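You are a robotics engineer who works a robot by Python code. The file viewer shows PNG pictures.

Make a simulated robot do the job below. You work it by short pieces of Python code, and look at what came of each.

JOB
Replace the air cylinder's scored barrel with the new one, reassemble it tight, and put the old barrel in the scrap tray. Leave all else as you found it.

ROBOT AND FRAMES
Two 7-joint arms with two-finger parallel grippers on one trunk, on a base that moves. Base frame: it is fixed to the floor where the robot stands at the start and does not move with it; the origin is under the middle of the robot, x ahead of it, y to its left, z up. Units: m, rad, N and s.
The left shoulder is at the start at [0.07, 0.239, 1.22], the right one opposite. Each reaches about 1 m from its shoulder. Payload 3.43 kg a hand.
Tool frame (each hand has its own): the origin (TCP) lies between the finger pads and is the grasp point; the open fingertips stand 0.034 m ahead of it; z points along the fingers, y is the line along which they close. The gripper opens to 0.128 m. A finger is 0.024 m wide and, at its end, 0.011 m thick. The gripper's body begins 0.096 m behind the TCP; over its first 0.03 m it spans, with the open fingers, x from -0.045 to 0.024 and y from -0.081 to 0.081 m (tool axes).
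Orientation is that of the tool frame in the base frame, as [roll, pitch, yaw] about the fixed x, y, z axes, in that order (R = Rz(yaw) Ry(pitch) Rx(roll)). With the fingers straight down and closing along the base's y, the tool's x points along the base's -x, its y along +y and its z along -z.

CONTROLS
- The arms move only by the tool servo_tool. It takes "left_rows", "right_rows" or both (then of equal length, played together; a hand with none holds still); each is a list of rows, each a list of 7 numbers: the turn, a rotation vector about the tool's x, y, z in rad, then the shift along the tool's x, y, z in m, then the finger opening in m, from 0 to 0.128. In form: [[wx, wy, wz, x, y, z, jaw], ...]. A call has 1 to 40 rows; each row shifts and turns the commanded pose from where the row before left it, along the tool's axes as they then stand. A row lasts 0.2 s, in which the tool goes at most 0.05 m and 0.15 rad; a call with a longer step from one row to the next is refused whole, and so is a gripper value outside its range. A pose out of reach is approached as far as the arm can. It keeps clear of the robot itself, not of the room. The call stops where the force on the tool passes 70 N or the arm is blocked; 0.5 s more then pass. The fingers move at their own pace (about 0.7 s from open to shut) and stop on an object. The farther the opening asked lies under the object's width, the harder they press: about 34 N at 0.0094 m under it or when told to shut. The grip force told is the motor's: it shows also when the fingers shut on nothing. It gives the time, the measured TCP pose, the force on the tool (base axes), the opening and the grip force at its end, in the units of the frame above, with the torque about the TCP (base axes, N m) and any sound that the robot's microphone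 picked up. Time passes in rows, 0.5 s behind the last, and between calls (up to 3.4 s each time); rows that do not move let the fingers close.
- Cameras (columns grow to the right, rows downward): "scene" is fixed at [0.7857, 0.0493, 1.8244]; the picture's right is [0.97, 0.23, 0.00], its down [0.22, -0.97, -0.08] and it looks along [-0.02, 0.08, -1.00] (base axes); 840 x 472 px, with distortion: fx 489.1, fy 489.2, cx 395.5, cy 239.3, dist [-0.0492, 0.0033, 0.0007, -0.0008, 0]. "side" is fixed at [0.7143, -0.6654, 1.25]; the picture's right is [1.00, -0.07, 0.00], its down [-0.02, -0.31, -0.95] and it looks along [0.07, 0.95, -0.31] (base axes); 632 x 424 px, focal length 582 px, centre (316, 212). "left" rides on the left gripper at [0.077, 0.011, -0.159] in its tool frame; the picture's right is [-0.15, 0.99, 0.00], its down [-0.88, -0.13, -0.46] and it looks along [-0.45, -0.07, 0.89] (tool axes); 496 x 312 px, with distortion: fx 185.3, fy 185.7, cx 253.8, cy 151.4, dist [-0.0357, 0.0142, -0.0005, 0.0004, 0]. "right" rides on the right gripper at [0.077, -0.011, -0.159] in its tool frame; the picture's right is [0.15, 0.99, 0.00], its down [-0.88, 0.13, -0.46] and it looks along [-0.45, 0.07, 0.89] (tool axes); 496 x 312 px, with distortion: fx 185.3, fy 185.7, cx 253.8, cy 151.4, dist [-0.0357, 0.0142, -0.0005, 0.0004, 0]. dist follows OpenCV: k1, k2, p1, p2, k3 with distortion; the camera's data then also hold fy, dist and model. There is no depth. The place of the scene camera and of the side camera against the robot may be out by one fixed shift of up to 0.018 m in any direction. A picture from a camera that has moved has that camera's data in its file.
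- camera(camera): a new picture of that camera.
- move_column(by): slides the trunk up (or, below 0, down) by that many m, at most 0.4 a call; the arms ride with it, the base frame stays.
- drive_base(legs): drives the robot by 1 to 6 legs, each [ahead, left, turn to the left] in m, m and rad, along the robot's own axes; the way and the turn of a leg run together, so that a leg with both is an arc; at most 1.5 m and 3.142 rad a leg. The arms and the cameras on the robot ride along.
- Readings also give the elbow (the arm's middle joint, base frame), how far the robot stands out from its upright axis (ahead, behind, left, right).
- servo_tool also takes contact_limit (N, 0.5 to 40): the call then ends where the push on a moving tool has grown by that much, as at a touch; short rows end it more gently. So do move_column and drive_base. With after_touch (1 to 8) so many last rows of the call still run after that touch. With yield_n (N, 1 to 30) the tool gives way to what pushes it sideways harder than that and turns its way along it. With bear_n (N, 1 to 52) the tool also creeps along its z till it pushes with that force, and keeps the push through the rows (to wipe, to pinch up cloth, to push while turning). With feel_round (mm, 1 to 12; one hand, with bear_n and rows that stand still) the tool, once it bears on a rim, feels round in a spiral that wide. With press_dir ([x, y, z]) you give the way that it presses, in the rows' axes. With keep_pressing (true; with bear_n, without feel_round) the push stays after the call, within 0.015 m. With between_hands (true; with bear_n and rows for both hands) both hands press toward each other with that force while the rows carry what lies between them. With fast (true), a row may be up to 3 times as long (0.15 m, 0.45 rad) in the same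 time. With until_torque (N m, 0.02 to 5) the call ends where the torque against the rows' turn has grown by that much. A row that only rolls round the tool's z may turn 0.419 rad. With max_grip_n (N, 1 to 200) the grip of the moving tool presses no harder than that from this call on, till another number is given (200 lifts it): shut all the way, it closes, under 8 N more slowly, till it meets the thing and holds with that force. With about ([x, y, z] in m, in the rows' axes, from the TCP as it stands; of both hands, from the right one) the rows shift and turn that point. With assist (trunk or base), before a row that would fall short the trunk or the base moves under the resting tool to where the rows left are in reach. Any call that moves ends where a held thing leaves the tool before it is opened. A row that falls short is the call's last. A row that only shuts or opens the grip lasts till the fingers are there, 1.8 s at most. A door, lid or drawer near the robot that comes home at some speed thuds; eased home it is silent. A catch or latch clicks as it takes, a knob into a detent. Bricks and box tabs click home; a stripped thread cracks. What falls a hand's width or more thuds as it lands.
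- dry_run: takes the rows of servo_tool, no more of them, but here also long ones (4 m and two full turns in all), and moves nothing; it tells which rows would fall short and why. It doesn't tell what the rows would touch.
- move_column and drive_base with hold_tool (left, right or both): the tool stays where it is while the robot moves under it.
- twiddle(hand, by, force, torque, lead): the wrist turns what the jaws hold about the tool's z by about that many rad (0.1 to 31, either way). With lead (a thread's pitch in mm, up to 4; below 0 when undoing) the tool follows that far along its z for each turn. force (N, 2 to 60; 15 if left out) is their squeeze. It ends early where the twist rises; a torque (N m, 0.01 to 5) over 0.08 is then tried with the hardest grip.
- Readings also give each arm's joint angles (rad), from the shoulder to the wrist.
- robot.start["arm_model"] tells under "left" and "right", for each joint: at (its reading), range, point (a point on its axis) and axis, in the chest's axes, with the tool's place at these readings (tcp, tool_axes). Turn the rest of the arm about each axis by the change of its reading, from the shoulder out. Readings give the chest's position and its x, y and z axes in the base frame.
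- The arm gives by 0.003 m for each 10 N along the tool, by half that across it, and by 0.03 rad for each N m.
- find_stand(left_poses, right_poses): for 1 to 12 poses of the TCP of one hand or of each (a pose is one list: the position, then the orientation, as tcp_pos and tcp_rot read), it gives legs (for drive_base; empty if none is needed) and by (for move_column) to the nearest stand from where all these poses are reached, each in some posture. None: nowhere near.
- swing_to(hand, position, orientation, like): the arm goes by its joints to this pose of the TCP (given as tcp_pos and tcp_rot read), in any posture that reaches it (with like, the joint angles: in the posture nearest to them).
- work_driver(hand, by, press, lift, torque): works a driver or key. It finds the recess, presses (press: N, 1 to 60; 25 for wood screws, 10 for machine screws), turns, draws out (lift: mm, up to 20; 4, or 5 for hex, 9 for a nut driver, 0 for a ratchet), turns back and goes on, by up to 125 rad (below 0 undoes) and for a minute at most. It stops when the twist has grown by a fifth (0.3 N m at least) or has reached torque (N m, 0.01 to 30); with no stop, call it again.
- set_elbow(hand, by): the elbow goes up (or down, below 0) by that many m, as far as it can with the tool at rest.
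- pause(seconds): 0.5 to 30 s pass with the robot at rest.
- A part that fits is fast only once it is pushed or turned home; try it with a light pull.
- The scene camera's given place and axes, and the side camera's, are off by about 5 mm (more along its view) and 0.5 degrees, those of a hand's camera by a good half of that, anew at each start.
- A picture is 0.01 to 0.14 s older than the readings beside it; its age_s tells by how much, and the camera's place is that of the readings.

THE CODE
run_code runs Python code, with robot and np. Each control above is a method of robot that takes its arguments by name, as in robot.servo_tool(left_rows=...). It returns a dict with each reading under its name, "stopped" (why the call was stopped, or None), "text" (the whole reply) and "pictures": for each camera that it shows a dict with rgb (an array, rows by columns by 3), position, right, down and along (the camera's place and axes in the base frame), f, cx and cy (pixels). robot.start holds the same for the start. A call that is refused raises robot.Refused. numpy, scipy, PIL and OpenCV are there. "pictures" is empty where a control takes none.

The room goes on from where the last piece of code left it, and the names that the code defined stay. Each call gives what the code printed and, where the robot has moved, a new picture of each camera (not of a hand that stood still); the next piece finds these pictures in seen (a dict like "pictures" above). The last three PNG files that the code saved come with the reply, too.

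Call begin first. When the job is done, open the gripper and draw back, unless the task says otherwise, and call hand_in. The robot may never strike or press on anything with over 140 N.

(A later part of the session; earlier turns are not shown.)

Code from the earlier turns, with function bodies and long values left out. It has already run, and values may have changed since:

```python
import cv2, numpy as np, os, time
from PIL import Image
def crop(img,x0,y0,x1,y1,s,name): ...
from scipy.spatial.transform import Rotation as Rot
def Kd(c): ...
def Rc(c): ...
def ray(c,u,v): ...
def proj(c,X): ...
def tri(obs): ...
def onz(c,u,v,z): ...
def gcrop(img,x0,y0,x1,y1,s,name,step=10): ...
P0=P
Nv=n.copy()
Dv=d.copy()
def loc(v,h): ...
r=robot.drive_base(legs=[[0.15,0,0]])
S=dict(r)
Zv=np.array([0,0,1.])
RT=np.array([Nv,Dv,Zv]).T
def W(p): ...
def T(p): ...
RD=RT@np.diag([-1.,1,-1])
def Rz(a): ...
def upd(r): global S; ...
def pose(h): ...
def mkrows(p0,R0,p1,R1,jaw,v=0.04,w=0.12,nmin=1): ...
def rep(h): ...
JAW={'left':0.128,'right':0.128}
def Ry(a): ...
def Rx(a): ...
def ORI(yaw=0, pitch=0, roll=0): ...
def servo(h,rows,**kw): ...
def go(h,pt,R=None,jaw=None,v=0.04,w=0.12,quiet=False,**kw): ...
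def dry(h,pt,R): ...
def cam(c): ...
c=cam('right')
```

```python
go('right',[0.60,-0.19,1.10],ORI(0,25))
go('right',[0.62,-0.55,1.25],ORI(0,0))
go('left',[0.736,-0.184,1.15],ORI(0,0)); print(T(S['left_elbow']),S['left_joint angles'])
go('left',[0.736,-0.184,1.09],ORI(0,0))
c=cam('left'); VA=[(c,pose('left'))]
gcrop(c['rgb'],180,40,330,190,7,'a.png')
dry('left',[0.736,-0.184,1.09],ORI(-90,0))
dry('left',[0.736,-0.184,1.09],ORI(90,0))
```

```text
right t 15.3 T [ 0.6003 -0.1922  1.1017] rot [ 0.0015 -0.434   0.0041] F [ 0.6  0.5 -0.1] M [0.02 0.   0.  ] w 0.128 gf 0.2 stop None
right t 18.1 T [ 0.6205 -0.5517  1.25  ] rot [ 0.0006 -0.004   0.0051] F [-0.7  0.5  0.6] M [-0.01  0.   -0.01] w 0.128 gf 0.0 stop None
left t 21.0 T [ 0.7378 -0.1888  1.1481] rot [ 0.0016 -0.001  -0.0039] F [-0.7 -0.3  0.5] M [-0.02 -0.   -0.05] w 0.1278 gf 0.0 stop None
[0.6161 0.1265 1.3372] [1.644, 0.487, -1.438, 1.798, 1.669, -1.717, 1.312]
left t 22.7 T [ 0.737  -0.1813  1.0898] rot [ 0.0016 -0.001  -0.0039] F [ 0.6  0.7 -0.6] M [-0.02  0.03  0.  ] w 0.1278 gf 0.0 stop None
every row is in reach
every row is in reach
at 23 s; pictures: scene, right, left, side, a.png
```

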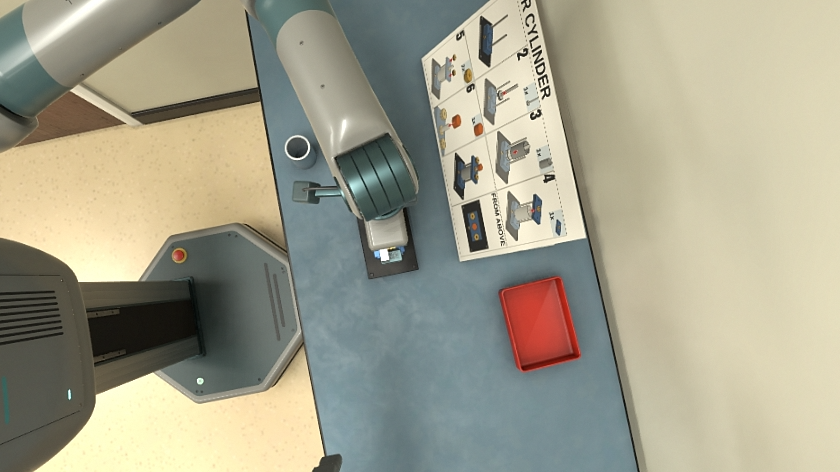

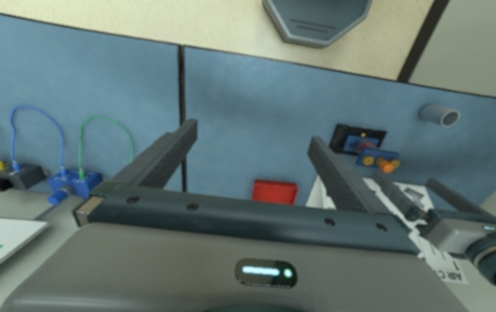

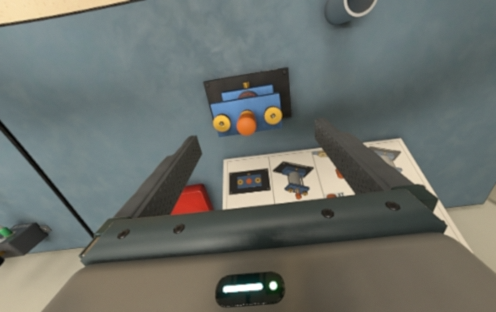

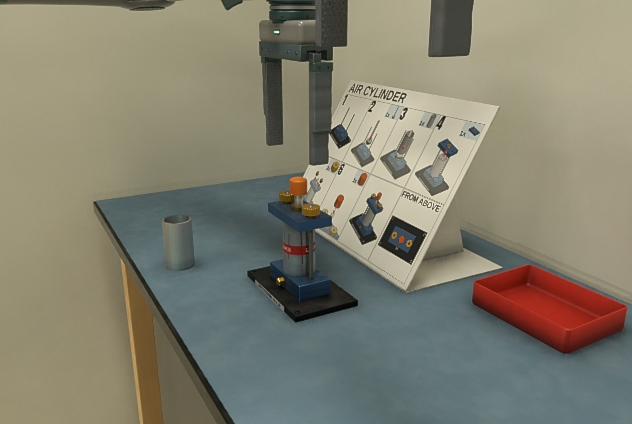

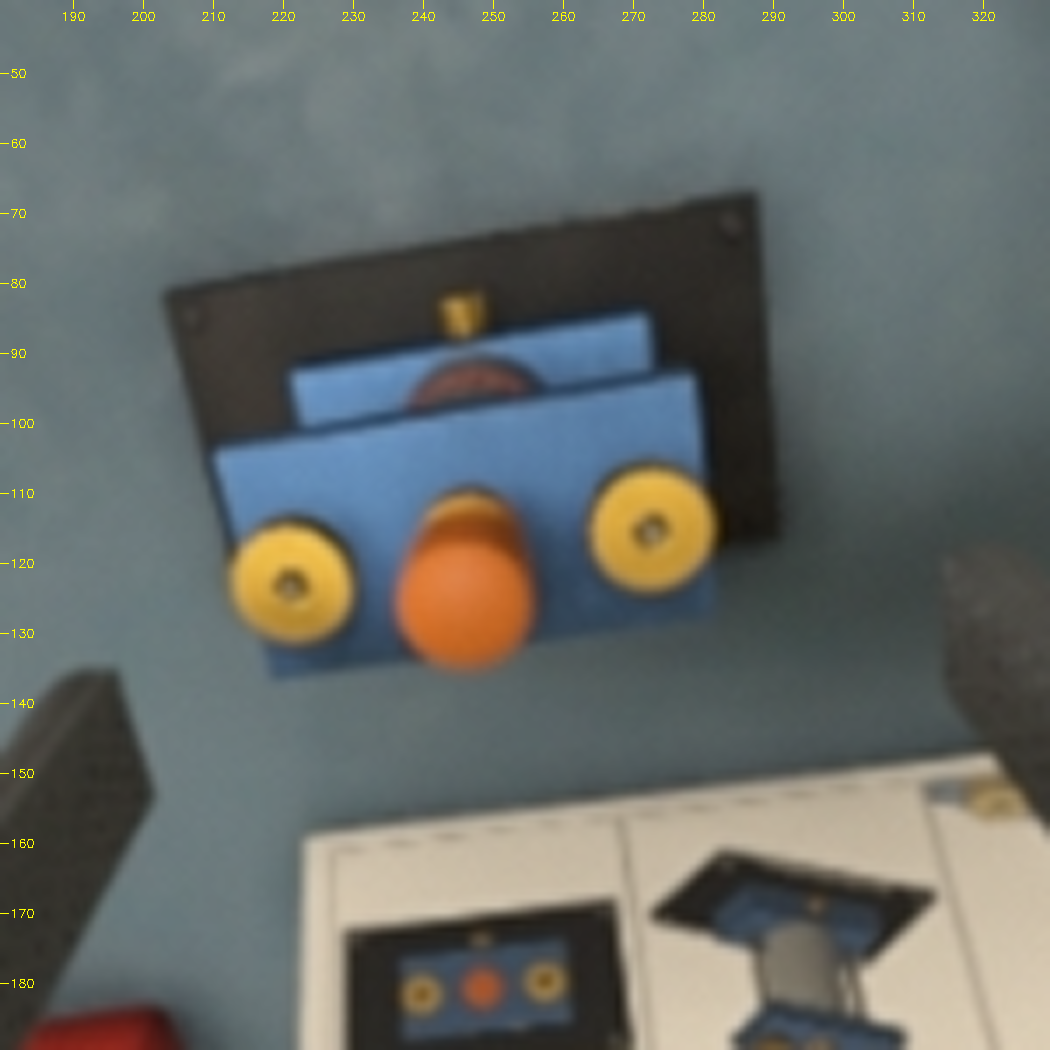

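```python
def blobs(c,kind):
    im=cv2.resize(c['rgb'],None,fx=4,fy=4,interpolation=cv2.INTER_CUBIC).astype(float)
    R_,G_,B_=im[...,0],im[...,1],im[...,2]
    if kind=='nut': m=((R_-B_)>60)&(G_>0.66*R_)&(R_>130)&(B_<0.65*R_)
    else: m=((R_-B_)>70)&(G_<0.66*R_)&(G_>0.35*R_)&(R_>120)
    cs,_=cv2.findContours(m.astype(np.uint8),cv2.RETR_EXTERNAL,cv2.CHAIN_APPROX_NONE)
    out=[]
    for k in cs:
        if cv2.contourArea(k)>16*100 and len(k)>20:
            (x,y),(a,b),t=cv2.fitEllipse(k); out.append(((x+.5)/4-.5,(y+.5)/4-.5,a/4,b/4))
    return sorted(out)
def test(row):
    r=servo('left',[row+[0.128],[0]*6+[0.128]])
    c=r['pictures']['left'] if 'left' in r['pictures'] else cam('left')
    b=blobs(c,'nut')
    print(row,T(pose('left')[0]),S['left_tcp_rot'],'cam',T(c['position']),np.round([x[:2] for x in b],2).ravel(), [T(onz(c,x[0],x[1],1.004))[:2] for x in b], S['chest position'])
for row in [[0]*6,[0]*6,[0,0,0,0,0.002,0],[0,0,0,0,0.002,0],[0,0,0,0,-0.001,0],[0,0,0,0,-0.001,0],[0,0,0,0,-0.002,0],[0,0,0,0.001,0,0],[0,0,0,0.001,0,0],[0,0,0,-0.002,0,0],[0,0,0.004,0,0,0],[0,0,-0.008,0,0,0],[0,0,0,0,0,-0.02],[0,0,0,0,0,0.02]]:
    test(row)
```

```text
[0, 0, 0, 0, 0, 0] [ 0.7371 -0.1812  1.0899] [3.14, 0.001, -2.726] cam [ 0.6583 -0.1709  1.2489] [220.96 122.51 272.38 114.76] [array([ 0.7313, -0.2273]), array([ 0.7312, -0.1561])] [0.2654, -0.1984, 1.3029]
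[0, 0, 0, 0, 0, 0] [ 0.7371 -0.1812  1.0899] [3.14, 0.001, -2.726] cam [ 0.6583 -0.1709  1.2489] [220.93 122.53 272.36 114.81] [array([ 0.7314, -0.2273]), array([ 0.7313, -0.1561])] [0.2654, -0.1984, 1.3029]
[0, 0, 0, 0, 0.002, 0] [ 0.7351 -0.1785  1.0907] [3.14, 0.003, -2.726] cam [ 0.6577 -0.1674  1.2492] [219.49 123.58 270.63 115.86] [array([ 0.7325, -0.2268]), array([ 0.7324, -0.1557])] [0.2652, -0.1983, 1.3029]
[0, 0, 0, 0, 0.002, 0] [ 0.7333 -0.1769  1.0915] [3.14, 0.001, -2.726] cam [ 0.656  -0.1658  1.2497] [218.39 124.06 269.48 116.34] [array([ 0.7311, -0.2266]), array([ 0.731 , -0.1553])] [0.2653, -0.1983, 1.3029]
[0, 0, 0, 0, -0.001, 0] [ 0.7335 -0.1769  1.0914] [3.14, 0.001, -2.726] cam [ 0.6561 -0.1658  1.2497] [218.25 124.04 269.38 116.26] [array([ 0.731 , -0.2267]), array([ 0.7309, -0.1554])] [0.2654, -0.1984, 1.3029]
[0, 0, 0, 0, -0.001, 0] [ 0.7339 -0.1783  1.0915] [3.14, 0.001, -2.726] cam [ 0.6571 -0.1681  1.2493] [219.18 123.91 270.29 116.17] [array([ 0.7322, -0.2273]), array([ 0.732 , -0.1561])] [0.2654, -0.1984, 1.3029]
[0, 0, 0, 0, -0.002, 0] [ 0.7351 -0.1822  1.0887] [3.14, 0.001, -2.726] cam [ 0.6568 -0.1685  1.249 ] [220.67 123.7  272.02 115.97] [array([ 0.7317, -0.2253]), array([ 0.7317, -0.154 ])] [0.2654, -0.1984, 1.3029]
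[0, 0, 0, 0.001, 0, 0] [ 0.7335 -0.1814  1.0925] [3.14, 0.001, -2.726] cam [ 0.657  -0.1703  1.2502] [221.03 124.03 272.09 116.29] [array([ 0.7329, -0.2273]), array([ 0.7326, -0.1559])] [0.2653, -0.1984, 1.3029]
[0, 0, 0, 0.001, 0, 0] [ 0.7322 -0.1826  1.0904] [3.14, 0.001, -2.726] cam [ 0.6547 -0.1708  1.25  ] [221.75 125.11 272.84 117.47] [array([ 0.7323, -0.227 ]), array([ 0.7323, -0.1555])] [0.2654, -0.1984, 1.3029]
[0, 0, 0, -0.002, 0, 0] [ 0.7337 -0.1816  1.0908] [3.14, 0.001, -2.726] cam [ 0.6568 -0.17    1.2501] [221.52 124.32 272.67 116.63] [array([ 0.7336, -0.2267]), array([ 0.7335, -0.1553])] [0.2654, -0.1984, 1.3029]
[0, 0, 0.004, 0, 0, 0] [ 0.7337 -0.1816  1.0908] [3.14, 0.001, -2.726] cam [ 0.6567 -0.17    1.2501] [221.49 124.25 272.64 116.55] [array([ 0.7334, -0.2268]), array([ 0.7333, -0.1553])] [0.2653, -0.1984, 1.3029]
[0, 0, -0.008, 0, 0, 0] [ 0.7339 -0.1813  1.0908] [3.141, -0.001, -2.72] cam [ 0.6567 -0.1705  1.2499] [221.39 124.14 272.55 116.56] [array([ 0.7329, -0.2266]), array([ 0.7324, -0.1552])] [0.2653, -0.1984, 1.3029]
[0, 0, 0, 0, 0, -0.02] [ 0.7324 -0.1839  1.111 ] [3.139, 0.0, -2.717] cam [ 0.6566 -0.1724  1.2697] [224.57 120.2  272.53 113.29] [array([ 0.7334, -0.2266]), array([ 0.7333, -0.1551])] [0.2655, -0.1983, 1.3029]
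[0, 0, 0, 0, 0, 0.02] [ 0.7333 -0.1805  1.0906] [3.139, 0.0, -2.717] cam [ 0.6546 -0.1695  1.25  ] [221.01 124.44 272.12 117.15] [array([ 0.7308, -0.2259]), array([ 0.7307, -0.1546])] [0.2655, -0.1981, 1.3029]
at 31 s; pictures: scene, left, side
```

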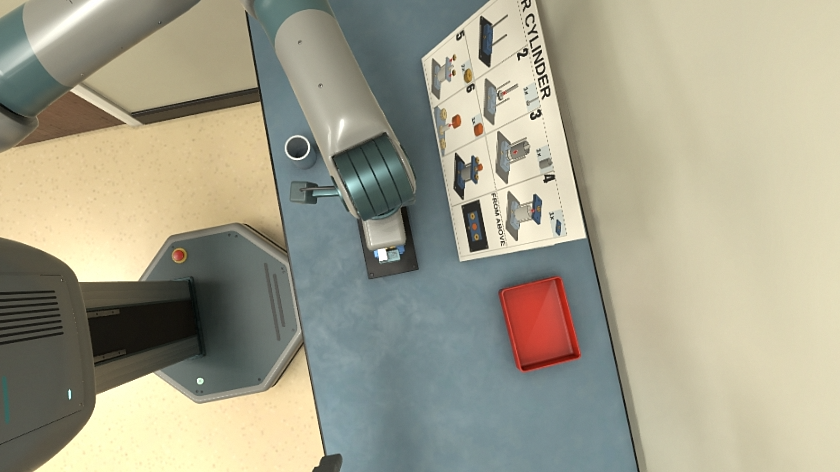

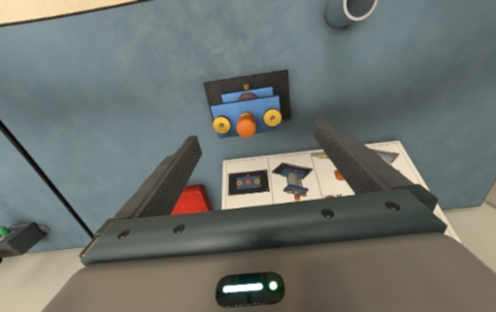

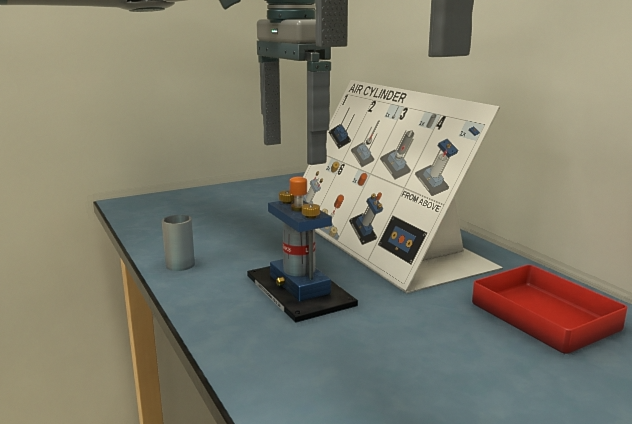

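```python
VA=[]
def snap(h='left'):
    c=cam(h); c=dict(c); c['tcp']=pose(h); c['q']=list(S[h+'_joint angles']); c['chest']=(S['chest position'],S['chest axes']); return c
for pt,yaw,pit in [([0.733,-0.19,1.09],0,0),([0.733,-0.19,1.09],45,0),([0.733,-0.19,1.09],90,0),([0.733,-0.19,1.09],20,0),([0.733,-0.19,1.09],-45,0),([0.733,-0.19,1.09],-90,0),([0.733,-0.19,1.09],-120,0),([0.733,-0.13,1.09],-90,0),([0.733,-0.25,1.09],-90,0),([0.733,-0.19,1.16],-90,0),([0.67,-0.19,1.09],0,0),([0.78,-0.19,1.09],0,0),([0.74,-0.07,1.09],0,0),([0.74,-0.31,1.09],0,0),([0.733,-0.19,1.16],0,0)]:
    go('left',pt,ORI(yaw,pit)); robot.pause(seconds=0.5)
    c=snap(); VA.append(c); print('   ',np.round(blobs(c,'nut'),1).tolist(),S['left_joint angles'])
Image.fromarray(np.vstack([np.hstack([VA[i*3+j]['rgb'] for j in range(3)]) for i in range(5)])).save('a.png')
```

```text
left t 32.0 T [ 0.7314 -0.1922  1.0913] rot [ 0.0036  0.002  -0.0019] F [-0.  -0.1 -0.1] M [0.04 0.01 0.02] w 0.1278 gf 0.1 stop None
    [[228.4, 124.1, 16.1, 17.3], [279.6, 116.2, 16.6, 17.4]] [1.56, 0.49, -1.482, 1.831, 1.58, -1.656, 1.333]
left t 34.3 T [ 0.7337 -0.1885  1.0887] rot [-0.0006  0.0031  0.7841] F [-0.1 -0.4 -0.8] M [-0.02 -0.02  0.02] w 0.1278 gf 0.0 stop None
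    [[230.1, 100.7, 17.2, 18.4], [272.9, 131.4, 14.7, 16.0], [398.2, 24.4, 63.3, 106.0]] [1.555, 0.499, -1.484, 1.826, 1.576, -1.648, 2.107]
left t 36.8 T [ 0.7339 -0.1896  1.091 ] rot [-0.0067 -0.0005  1.5721] F [-0.6 -0.5  0.9] M [ 0.01  0.01 -0.01] w 0.1278 gf 0.1 stop None
    [[250.6, 90.0, 17.2, 17.9], [258.7, 140.5, 13.7, 14.9], [422.6, 119.2, 52.5, 139.5]] [1.552, 0.499, -1.482, 1.834, 1.569, -1.646, 2.901]
left t 40.0 T [ 0.7326 -0.1889  1.0899] rot [0.0019 0.0044 0.3481] F [0.1 0.5 0.2] M [0.02 0.   0.  ] w 0.1278 gf 0.0 stop None
    [[225.9, 114.7, 16.4, 17.7], [277.1, 124.7, 15.5, 16.6]] [1.559, 0.497, -1.489, 1.833, 1.58, -1.646, 1.679]
left t 43.0 T [ 0.732  -0.1904  1.0912] rot [-0.0002  0.0012 -0.7801] F [-0.  -0.5 -0.4] M [-0.01 -0.05 -0.02] w 0.1278 gf 0.1 stop None
    [[21.6, 297.4, 31.2, 54.6], [239.9, 140.2, 15.1, 16.2], [271.2, 99.8, 17.3, 17.9], [470.1, 66.9, 12.5, 28.6]] [1.555, 0.494, -1.48, 1.831, 1.574, -1.653, 0.552]
left t 45.6 T [ 0.7341 -0.1916  1.0881] rot [ 0.0044 -0.006  -1.5711] F [ 0.1 -0.4 -0.1] M [-0.02 -0.01  0.01] w 0.1278 gf 0.0 stop None
    [[17.1, 298.8, 31.0, 47.2], [251.9, 92.9, 15.2, 17.7]] [1.548, 0.494, -1.484, 1.833, 1.564, -1.648, -0.241]
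left t 47.5 T [ 0.7334 -0.1889  1.0912] rot [ 0.0028  0.0024 -2.0981] F [ 0.7 -0.4  0.2] M [ 0.    0.   -0.04] w 0.1278 gf 0.1 stop None
    [[15.7, 263.0, 8.8, 58.5], [51.5, 163.5, 36.5, 86.1], [89.3, 90.4, 31.4, 54.4], [241.3, 99.9, 15.9, 17.3]] [1.564, 0.497, -1.491, 1.833, 1.581, -1.646, -0.768]
left t 49.5 T [ 0.7322 -0.1309  1.0907] rot [-0.0005  0.0005 -1.5701] F [-0.5 -0.8  0. ] M [-0.   -0.01  0.03] w 0.1278 gf 0.2 stop None
    [[17.9, 298.3, 32.3, 48.5], [61.3, 128.4, 3.8, 81.4], [263.1, 172.7, 12.5, 24.3]] [1.553, 0.625, -1.477, 1.878, 1.58, -1.655, -0.321]
left t 51.2 T [ 0.7325 -0.2478  1.0877] rot [ 0.0003  0.0028 -1.5701] F [ 0.1 -0.3  0.3] M [ 0.04 -0.01 -0.01] w 0.1278 gf 0.0 stop None
    [[18.0, 295.5, 35.3, 57.8], [247.0, 44.7, 17.7, 22.0], [256.1, 107.0, 14.6, 17.9]] [1.545, 0.367, -1.485, 1.766, 1.559, -1.651, -0.176]
left t 52.9 T [ 0.7336 -0.1914  1.159 ] rot [-0.0067 -0.0042 -1.5711] F [-0.2 -0.4 -0.3] M [0.   0.01 0.  ] w 0.1278 gf 0.1 stop None
    [[30.6, 294.3, 32.6, 46.4]] [1.641, 0.485, -1.401, 1.803, 1.679, -1.744, -0.243]
left t 56.7 T [ 0.6701 -0.1899  1.092 ] rot [ 0.0066  0.001  -0.0009] F [-0.2 -0.  -0.1] M [ 0.01 -0.   -0.01] w 0.1278 gf 0.0 stop None
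    [[235.0, 160.7, 12.7, 14.7], [281.3, 154.5, 12.6, 14.4]] [1.593, 0.531, -1.497, 2.035, 1.623, -1.644, 1.501]
left t 58.4 T [ 0.78   -0.1913  1.0933] rot [-0.0046 -0.002  -0.0019] F [0.3 0.1 0.6] M [ 0.03 -0.03  0.01] w 0.1278 gf 0.0 stop None
    [[220.4, 90.6, 15.7, 18.4], [276.1, 81.1, 18.0, 18.9]] [1.581, 0.454, -1.489, 1.663, 1.585, -1.651, 1.203]
left t 60.3 T [ 0.7411 -0.0688  1.0831] rot [-0.0036 -0.      0.0031] F [-0.8  0.5  0. ] M [-0.03  0.   -0.01] w 0.1278 gf 0.0 stop None
    [[150.9, 134.3, 13.8, 37.1], [193.4, 124.2, 15.7, 17.7]] [1.555, 0.745, -1.478, 1.871, 1.583, -1.648, 1.127]
left t 62.8 T [ 0.7359 -0.3097  1.095 ] rot [ 0.0096 -0.     -0.0009] F [1.  0.7 0.7] M [ 0.02 -0.02  0.04] w 0.1278 gf 0.1 stop None
    [[310.1, 108.3, 15.7, 17.7], [363.2, 100.5, 14.9, 18.4]] [1.574, 0.223, -1.494, 1.653, 1.576, -1.655, 1.424]
left t 64.6 T [ 0.7381 -0.1896  1.1568] rot [-0.0056 -0.002  -0.0029] F [0.4 0.7 0.3] M [ 0.04 -0.02 -0.02] w 0.1278 gf 0.1 stop None
    [[231.9, 108.1, 13.1, 14.3], [274.5, 101.6, 13.7, 14.6]] [1.635, 0.482, -1.408, 1.789, 1.663, -1.737, 1.312]
at 65 s; pictures: scene, left, side, a.png
```

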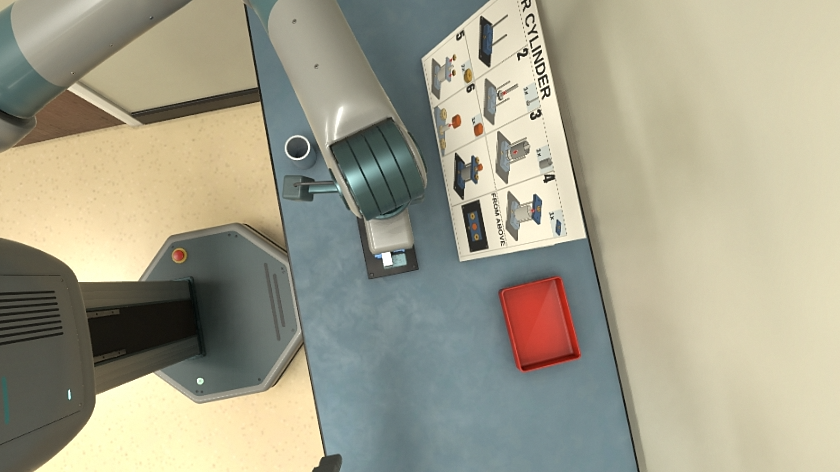

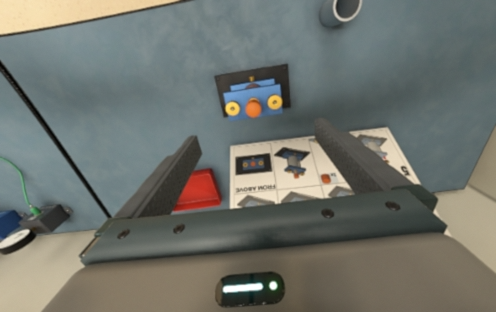

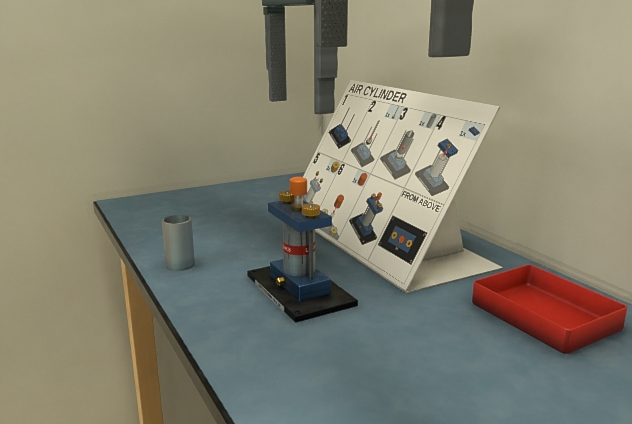

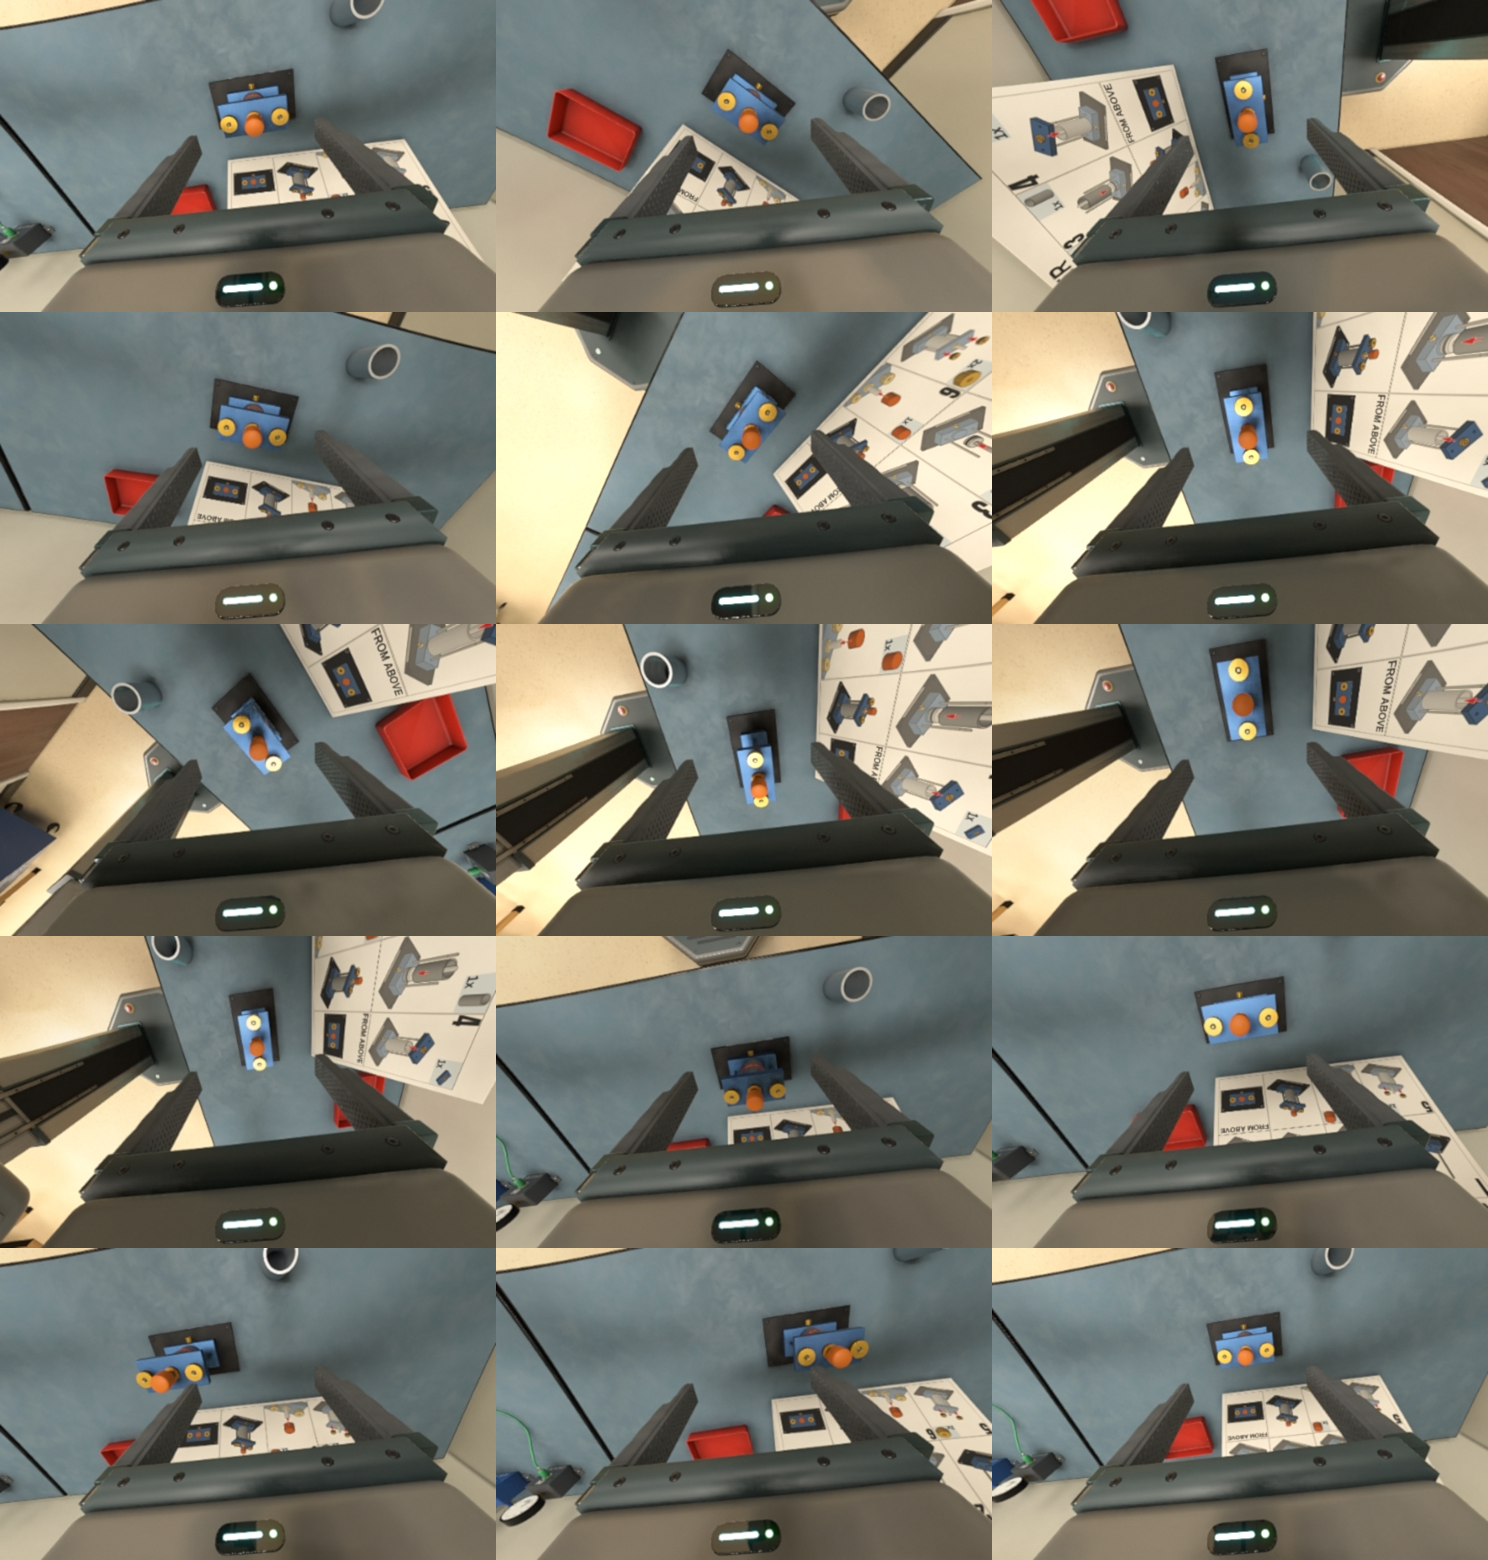

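```python
from scipy.optimize import least_squares
from scipy.ndimage import map_coordinates, gaussian_filter
# nominal camera in tool frame
ps=[];Rs=[]
for c in VA:
    p,R=c['tcp']; ps.append(R.T@(c['position']-p)); Rs.append(R.T@Rc(c))
print(np.mean(ps,0),np.std(ps,0)); Rm=Rot.from_matrix(Rs).mean(); print(Rm.as_matrix().T, (Rm.inv()*Rot.from_matrix(Rs)).as_rotvec().std(0))
def circ(Xt,r,n=72):
    t=np.linspace(0,2*np.pi,n,endpoint=False)
    return (np.array(Xt)+np.c_[r*np.cos(t),r*np.sin(t),0*t])@RT.T
def fitcirc(c,Xt,r,chan,search=4.0,sign=-1):
    # shift (px) of a projected level circle that best fits the edge; returns centre px
    im=chan(c['rgb'].astype(float))
    uv=proj(c,circ(Xt,r)); ce=proj(c,W(Xt))[0]
    tg=np.roll(uv,-1,0)-np.roll(uv,1,0); nr=np.c_[tg[:,1],-tg[:,0]]; nr/=np.linalg.norm(nr,axis=1)[:,None]
    nr*=np.sign(((uv-ce)*nr).sum(1))[:,None]
    def score(d):
        q=uv+d[:2]+nr*d[2]
        g=map_coordinates(im,(q+.7*nr)[:,::-1].T,order=1)-map_coordinates(im,(q-.7*nr)[:,::-1].T,order=1)
        g=sign*g
        return np.mean(np.sign(g)*np.sqrt(np.abs(g)))
    best=max((np.array([a,b,0]) for a in np.arange(-search,search+.1,.5) for b in np.arange(-search,search+.1,.5)),key=score)
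    from scipy.optimize import minimize
    o=minimize(lambda d:-score(d),best,method='Nelder-Mead',options=dict(initial_simplex=best+np.vstack([np.zeros(3),np.eye(3)*.4]),xatol=.01))
    return ce+o.x[:2],o.x[2],-o.fun
yel=lambda im:(im[...,0]+im[...,1])/2-0.6*im[...,2]
OB=[];tiles=[]
for i,c in enumerate(VA):
    row=[]
    for j,Xt in enumerate([[0.732,-0.2275,0.999],[0.732,-0.1545,0.999]]):
        uv,dr,s=fitcirc(c,Xt,0.012,yel,5)
        OB.append((i,j,uv,s)); 
        x0,y0=int(uv[0])-15,int(uv[1])-15
        t=cv2.resize(c['rgb'][y0:y0+30,x0:x0+30],None,fx=6,fy=6,interpolation=cv2.INTER_CUBIC).copy()
        cv2.drawMarker(t,(int((uv[0]-x0+.5)*6),int((uv[1]-y0+.5)*6)),(255,0,0),0,14,1)
        cv2.putText(t,f'{i},{j} {dr:.1f} {s:.1f}',(2,14),0,.5,(255,255,255),1); tiles.append(t)
Image.fromarray(np.vstack([np.hstack(tiles[k*6:k*6+6]) for k in range(5)])).save('a.png')
```

```text
[ 0.0769  0.011  -0.1587] [0.0007 0.0008 0.0011]
[[-0.1471  0.9891  0.0001]
 [-0.8805 -0.1308 -0.4556]
 [-0.4507 -0.0671  0.8902]] [0.0012 0.0018 0.0015]
at 65 s; pictures: a.png
```

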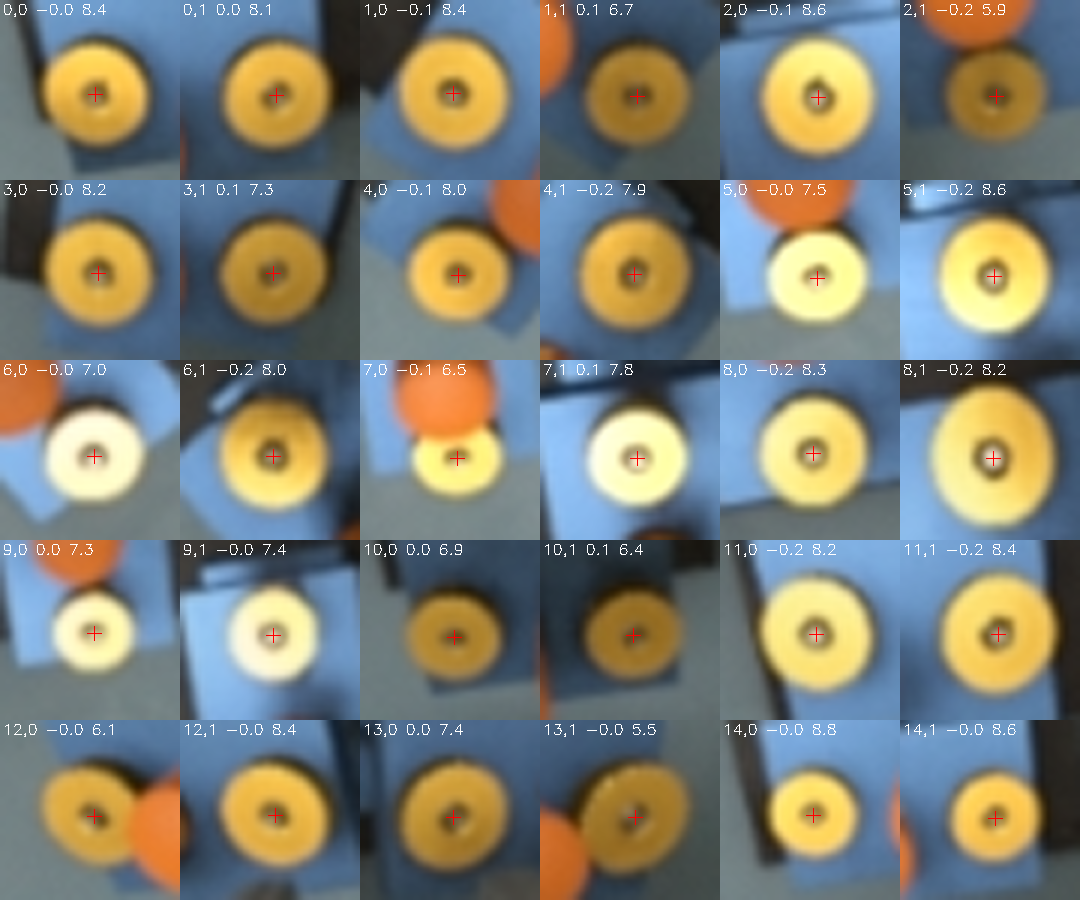

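```python
PC0=np.array([0.077,0.011,-0.159]); RC0=Rm.as_matrix()
def toolpose(c):
    # tool pose from the camera's reported pose, fused with the TCP reading
    Rt=Rc(c)@RC0.T; Rt=Rot.from_matrix([Rot.from_matrix(Rt).as_matrix()]*3+[c['tcp'][1]]).mean().as_matrix()
    p=c['position']-Rt@PC0
    return 0.75*p+0.25*c['tcp'][0],Rt
def mkcam(c,x,tp=None):
    p,R=toolpose(c) if tp is None else tp
    d=dict(c); Q=R@Rot.from_rotvec(x[3:6]).as_matrix()@RC0
    d['position']=p+R@(PC0+x[:3]); d['right'],d['down'],d['along']=Q.T
    return d
def res(x):
    X=[x[6:9],np.r_[x[9:11],x[8]]]; out=[]
    for i,j,uv,s in OB:
        p,R=toolpose(VA[i]); dp=x[11+3*i:14+3*i]
        out+=list((proj(mkcam(VA[i],x,(p+dp,R)),W(X[j]))[0]-uv)/0.2)
    out+=list(x[:3]/0.002)+list(x[3:6]/0.004)+list(x[11:]/0.0007)
    return np.array(out)
x0=np.r_[np.zeros(6),0.732,-0.2275,0.999,0.732,-0.1545,np.zeros(3*len(VA))]
o=least_squares(res,x0,x_scale=0.001)
XC=o.x[:6].copy(); print(o.x[:11],o.cost); cov=np.linalg.inv(o.jac.T@o.jac); print(np.sqrt(np.diag(cov))[:11]); print(o.x[11:].reshape(-1,3)*1000)
NR=o.x[6:9].copy();NL=np.r_[o.x[9:11],o.x[8]];print(np.linalg.norm(NL-NR),(NL+NR)/2)
# overlay fingertips
c=VA[0];cc=mkcam(c,XC,(np.zeros(3),np.eye(3)))
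im=cv2.resize(c['rgb'][100:180,170:350],None,fx=6,fy=6,interpolation=cv2.INTER_CUBIC).copy()
for X in [[sx*0.012,sy*y,0.034] for sx in(-1,1) for sy in(-1,1) for y in(0.064,0.075)]:
    u=proj(cc,X)[0]; cv2.drawMarker(im,(int((u[0]-170+.5)*6),int((u[1]-100+.5)*6)),(255,0,0),0,10,1)
Image.fromarray(im).save('a.png')
```

```text
[ 0.001  -0.0007 -0.      0.0026 -0.0005  0.001   0.7344 -0.2306  0.9957  0.7343 -0.1568] 8.520468746085877
[0.0008 0.0007 0.002  0.0026 0.003  0.0027 0.0003 0.0003 0.0022 0.0003 0.0003]
[[ 0.1673  0.6155  0.145 ]
 [ 0.7748 -0.6343  0.0464]
 [-0.1901  0.3561  0.0781]
 [-0.8462  0.1601 -0.1855]
 [ 0.2898 -0.1077  0.1927]
 [ 0.1909  0.4929 -0.1693]
 [ 0.1681 -0.1072  0.2173]
 [-0.2559  0.0773 -0.057 ]
 [ 0.5126 -0.3287  0.0982]
 [-0.7185 -0.0956 -0.0975]
 [-0.2862  0.11    0.073 ]
 [-0.3619  0.0402 -0.1483]
 [ 0.1247 -0.6107  0.1161]
 [-0.0023 -0.2938 -0.3467]
 [ 0.4328  0.3261  0.0374]]
0.07379535027266576 [ 0.7343 -0.1937  0.9957]
at 65 s; pictures: a.png
```

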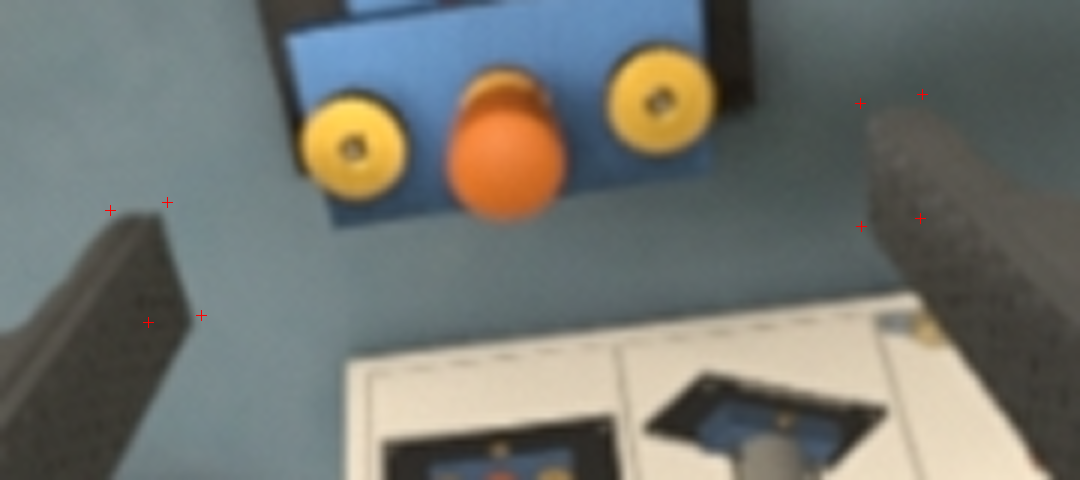

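```python
C0=np.array([0.7343,-0.1937])
CC=[mkcam(c,XC,(toolpose(c)[0]+o.x[11+3*i:14+3*i],toolpose(c)[1])) for i,c in enumerate(VA)]
def chanfit_box(z,hx,hy): return np.array([[C0[0]+a*hx,C0[1]+b*hy,z] for a,b in[(-1,-1),(-1,1),(1,1),(1,-1)]])
def edgescore(c,pts,nrm_pts):
    im=c['rgb'].astype(float)
    uv=proj(c,pts@RT.T); uv2=proj(c,nrm_pts@RT.T); n_=uv2-uv; n_/=np.linalg.norm(n_,axis=1)[:,None]
    return uv,n_
def overlay(c,x0,y0,x1,y1,s,polys,name=None):
    im=cv2.resize(c['rgb'][y0:y1,x0:x1],None,fx=s,fy=s,interpolation=cv2.INTER_CUBIC).copy()
    for pl in polys:
        u=proj(c,pl); u=((u-[x0,y0]+.5)*s*16).astype(np.int32)
        cv2.polylines(im,[u],True,(0,255,0),1,cv2.LINE_AA,4)
    if name: Image.fromarray(im).save(name)
    return im
def box(z,hx,hy,c0=None):
    c0=C0 if c0 is None else c0
    return np.array([[c0[0]+a*hx,c0[1]+b*hy,z] for a,b in[(-1,-1),(-1,1),(1,1),(1,-1)]])@RT.T
# shift the side camera so that the nuts match
sd2=dict(P0['side'])
def rs(x):
    d=dict(sd2); d['position']=P0['side']['position']+x
    return np.r_[(proj(d,W(NR))[0]-[310.3,206.6]),(proj(d,W(NL))[0]-[286.7,193.0]),(x-W([-0.002,-0.009,-0.009]))*30]
so=least_squares(rs,np.zeros(3),x_scale=.001); SDX=so.x; sd2['position']=P0['side']['position']+SDX; print(T(SDX),so.fun)
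def model():
    return [circ(NR,.012),circ(NL,.012),circ(np.r_[NR[:2],0.9865],.012),circ(np.r_[C0,1.026],.0125),circ(np.r_[C0,1.004],.0125),box(0.983,.025,.049),box(0.970,.025,.049),box(0.888,.025,.049),box(0.864,.025,.049),box(0.864,.049,.083),box(0.856,.049,.083),circ(np.r_[C0,0.888],.0225)]
overlay(sd2,240,170,365,325,7,model(),'a.png')
ims=[overlay(CC[i],x,y,x+130,y+110,5,model()) for i,x,y in[(0,190,55),(10,195,85),(12,125,65),(5,195,45)]]
Image.fromarray(np.vstack([np.hstack(ims[:2]),np.hstack(ims[2:])])).save('b.png')
```

```text
[ 0.0007 -0.0047 -0.0113] [-0.1219 -0.0837  0.1318  0.091   0.022   0.1517 -0.07  ]
at 65 s; pictures: a.png, b.png
```

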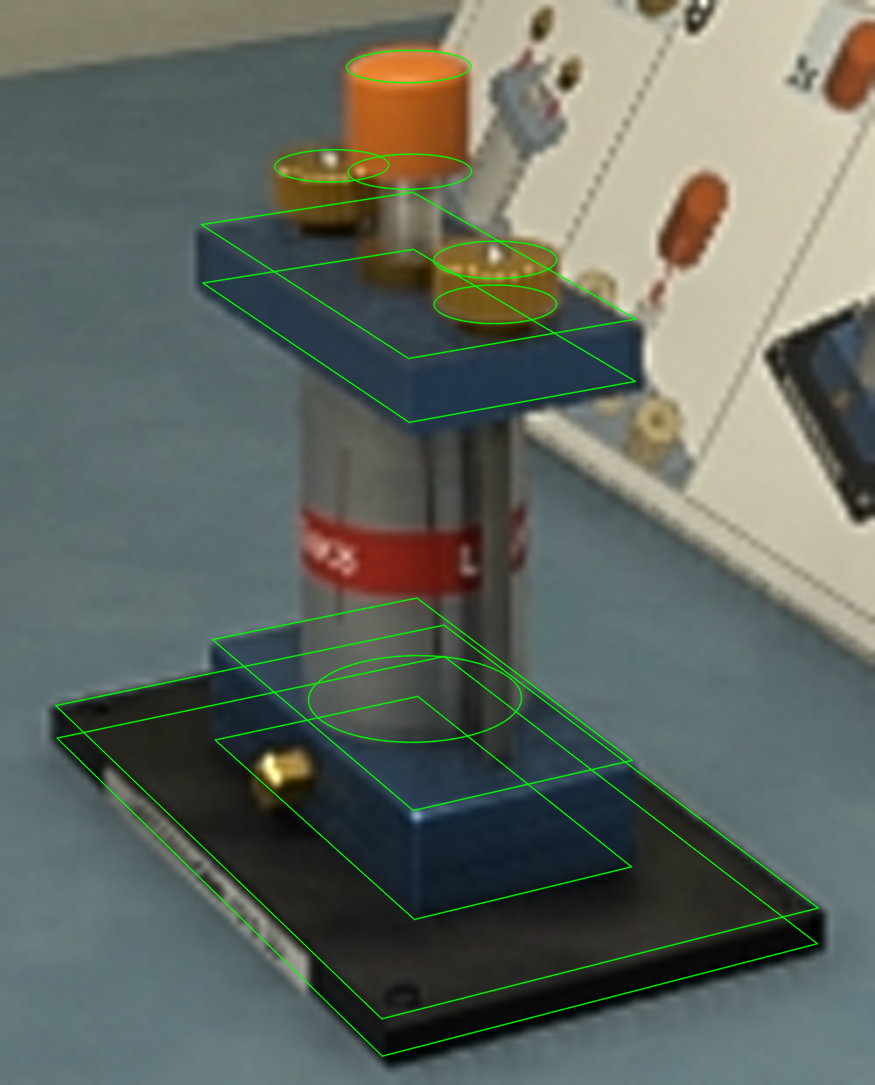

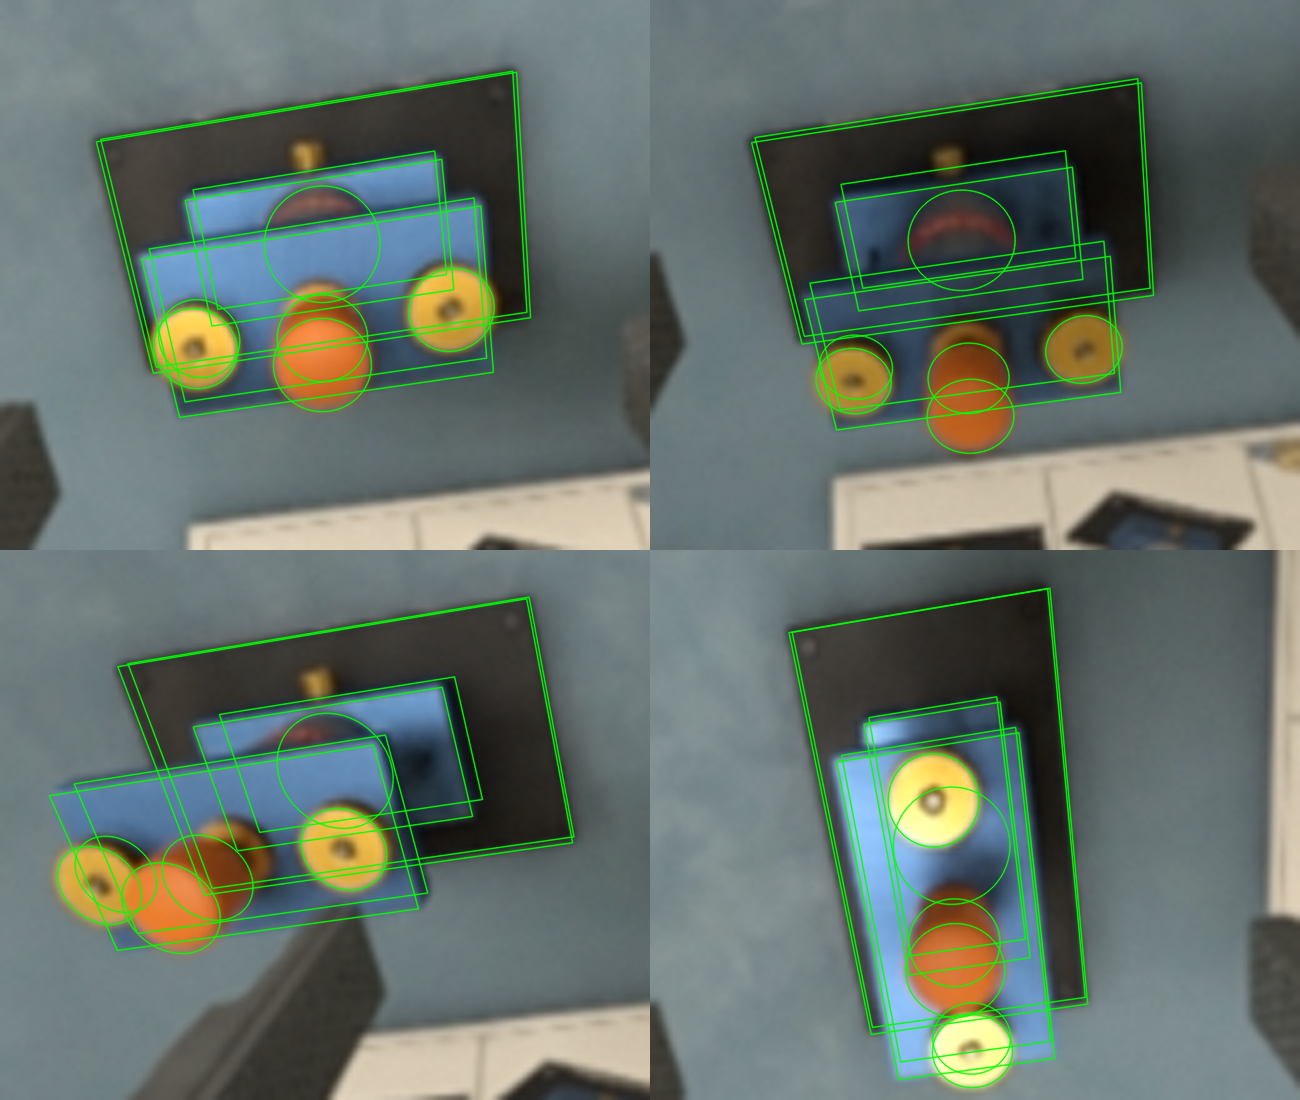

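```python
CMD={}
def est(h='left'):
    c=snap(h)
    if h=='left': return toolpose(c)
    return pose(h)
def sync(h='left'): CMD[h]=est(h)
def apply(p,R,rows):
    for r in rows:
        p=p+R@np.array(r[3:6]); R=R@Rot.from_rotvec(r[:3]).as_matrix()
    return p,R
def mv(h,pt=None,R=None,jaw=None,d=None,v=0.04,w=0.12,alpha=0.0,hold=1,quiet=False,**kw):
    p0,R0=CMD[h]
    if R is None: R=R0
    if jaw is None: jaw=JAW[h]
    p1=p0+W(d) if d is not None else (p0 if pt is None else W(pt))
    rows=mkrows(p0,R0,p1,R,jaw,v,w)+[[0]*6+[jaw]]*hold
    for i in range(0,len(rows),40):
        r=servo(h,rows[i:i+40],**kw)
        if r['stopped']: break
    if r['stopped']: sync(h)
    else:
        CMD[h]=(p1,R)
        if alpha:
            pm,Rm_=est(h)
            CMD[h]=(p1+alpha*(pm-p1),R@Rot.from_rotvec(alpha*Rot.from_matrix(R.T@Rm_).as_rotvec()).as_matrix())
    if not quiet: rep(h)
    return r
sync('left');sync('right')
mv('left',[0.68,-0.34,1.10],ORI(0),jaw=0.04,alpha=0.5)
mv('left',[0.68,-0.34,0.95],ORI(0),alpha=0.4)
mv('left',[0.68,-0.34,0.905],ORI(0),alpha=0.3)
r=mv('left',d=[0,0,-0.03],v=0.0015,contact_limit=3);print(r['text'])
print(T(est()[0]))
r=upd(robot.pause(seconds=1));rep('left');print(T(est()[0]))
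```

```text
left t 66.9 T [ 0.6784 -0.3394  1.097 ] rot [0.0006 0.002  0.0001] F [ 0.9 -0.4 -0.1] M [-0.01  0.03  0.02] w 0.0397 gf 0.1 stop None
left t 68.2 T [ 0.6836 -0.3396  0.9535] rot [0.0006 0.002  0.0001] F [0.3 0.3 0.1] M [ 0.   -0.02  0.  ] w 0.0397 gf 0.1 stop None
left t 69.1 T [ 0.6809 -0.342   0.9071] rot [0.0006 0.002  0.0001] F [-0.3  0.8  0.4] M [ 0.04 -0.01  0.  ] w 0.0397 gf 0.0 stop None
left t 73.2 T [ 0.6806 -0.3402  0.8831] rot [0.0006 0.002  0.0001] F [-0.2  0.4 -0.3] M [-0.   -0.03  0.02] w 0.0397 gf 0.0 stop stopped in row 18 (left hand): the force on the tool changed by as much as was asked; the commanded pose now lies on the row's line, as far along as the tool got
time_s: 73.2
left_tcp_pos: [0.7602, -0.0335, 0.8831]
left_tcp_rot: [3.141, -0.002, -2.722]
left_contact_force: [-0.4, 0.3, -0.3]
left_wrist_torque: [0.01, -0.03, 0.02]
left_grip_width: 0.0397
left_grip_force: 0.0
left_joint angles: [1.279, 0.166, -1.695, 1.672, 1.26, -1.433, 1.541]
left_elbow: [0.5818, 0.2521, 1.1784]
right_tcp_pos: [0.7922, -0.252, 1.2488]
right_tcp_rot: [3.139, 0.004, -2.717]
right_contact_force: [-0.3, 0.2, 0.6]
right_wrist_torque: [0.01, 0.03, 0.01]
right_grip_width: 0.128
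right_grip_force: 0.1
right_joint angles: [2.002, 0.949, -1.555, 2.152, -1.164, 1.731, -1.904]
right_elbow: [0.7845, -0.5835, 1.418]
left joints allow a turn about the tool's z of: [4.538, -1.745]
trunk travel left (down, up): [-0.785, 0.155]
robot x, y, heading: [0.2611, -0.1971, 0.427]
stands out: [0.583, 0.299, 0.337, 0.64]
chest position: [0.2662, -0.1992, 1.3036]
chest axes: [[0.9117, 0.4109, -0.004], [-0.4109, 0.9117, 0.0015], [0.0043, 0.0003, 1.0]]
stopped in row 18 (left hand): the force on the tool changed by as much as was asked; the commanded pose now lies on the row's line, as far along as the tool got
[ 0.678  -0.34    0.8834]
left t 74.2 T [ 0.6807 -0.3401  0.8831] rot [0.0006 0.002  0.0001] F [-0.4 -0.  -0.6] M [0.06 0.02 0.  ] w 0.0397 gf 0.0 stop None
[ 0.6779 -0.3398  0.8834]
at 74 s; pictures: scene, left, side
```

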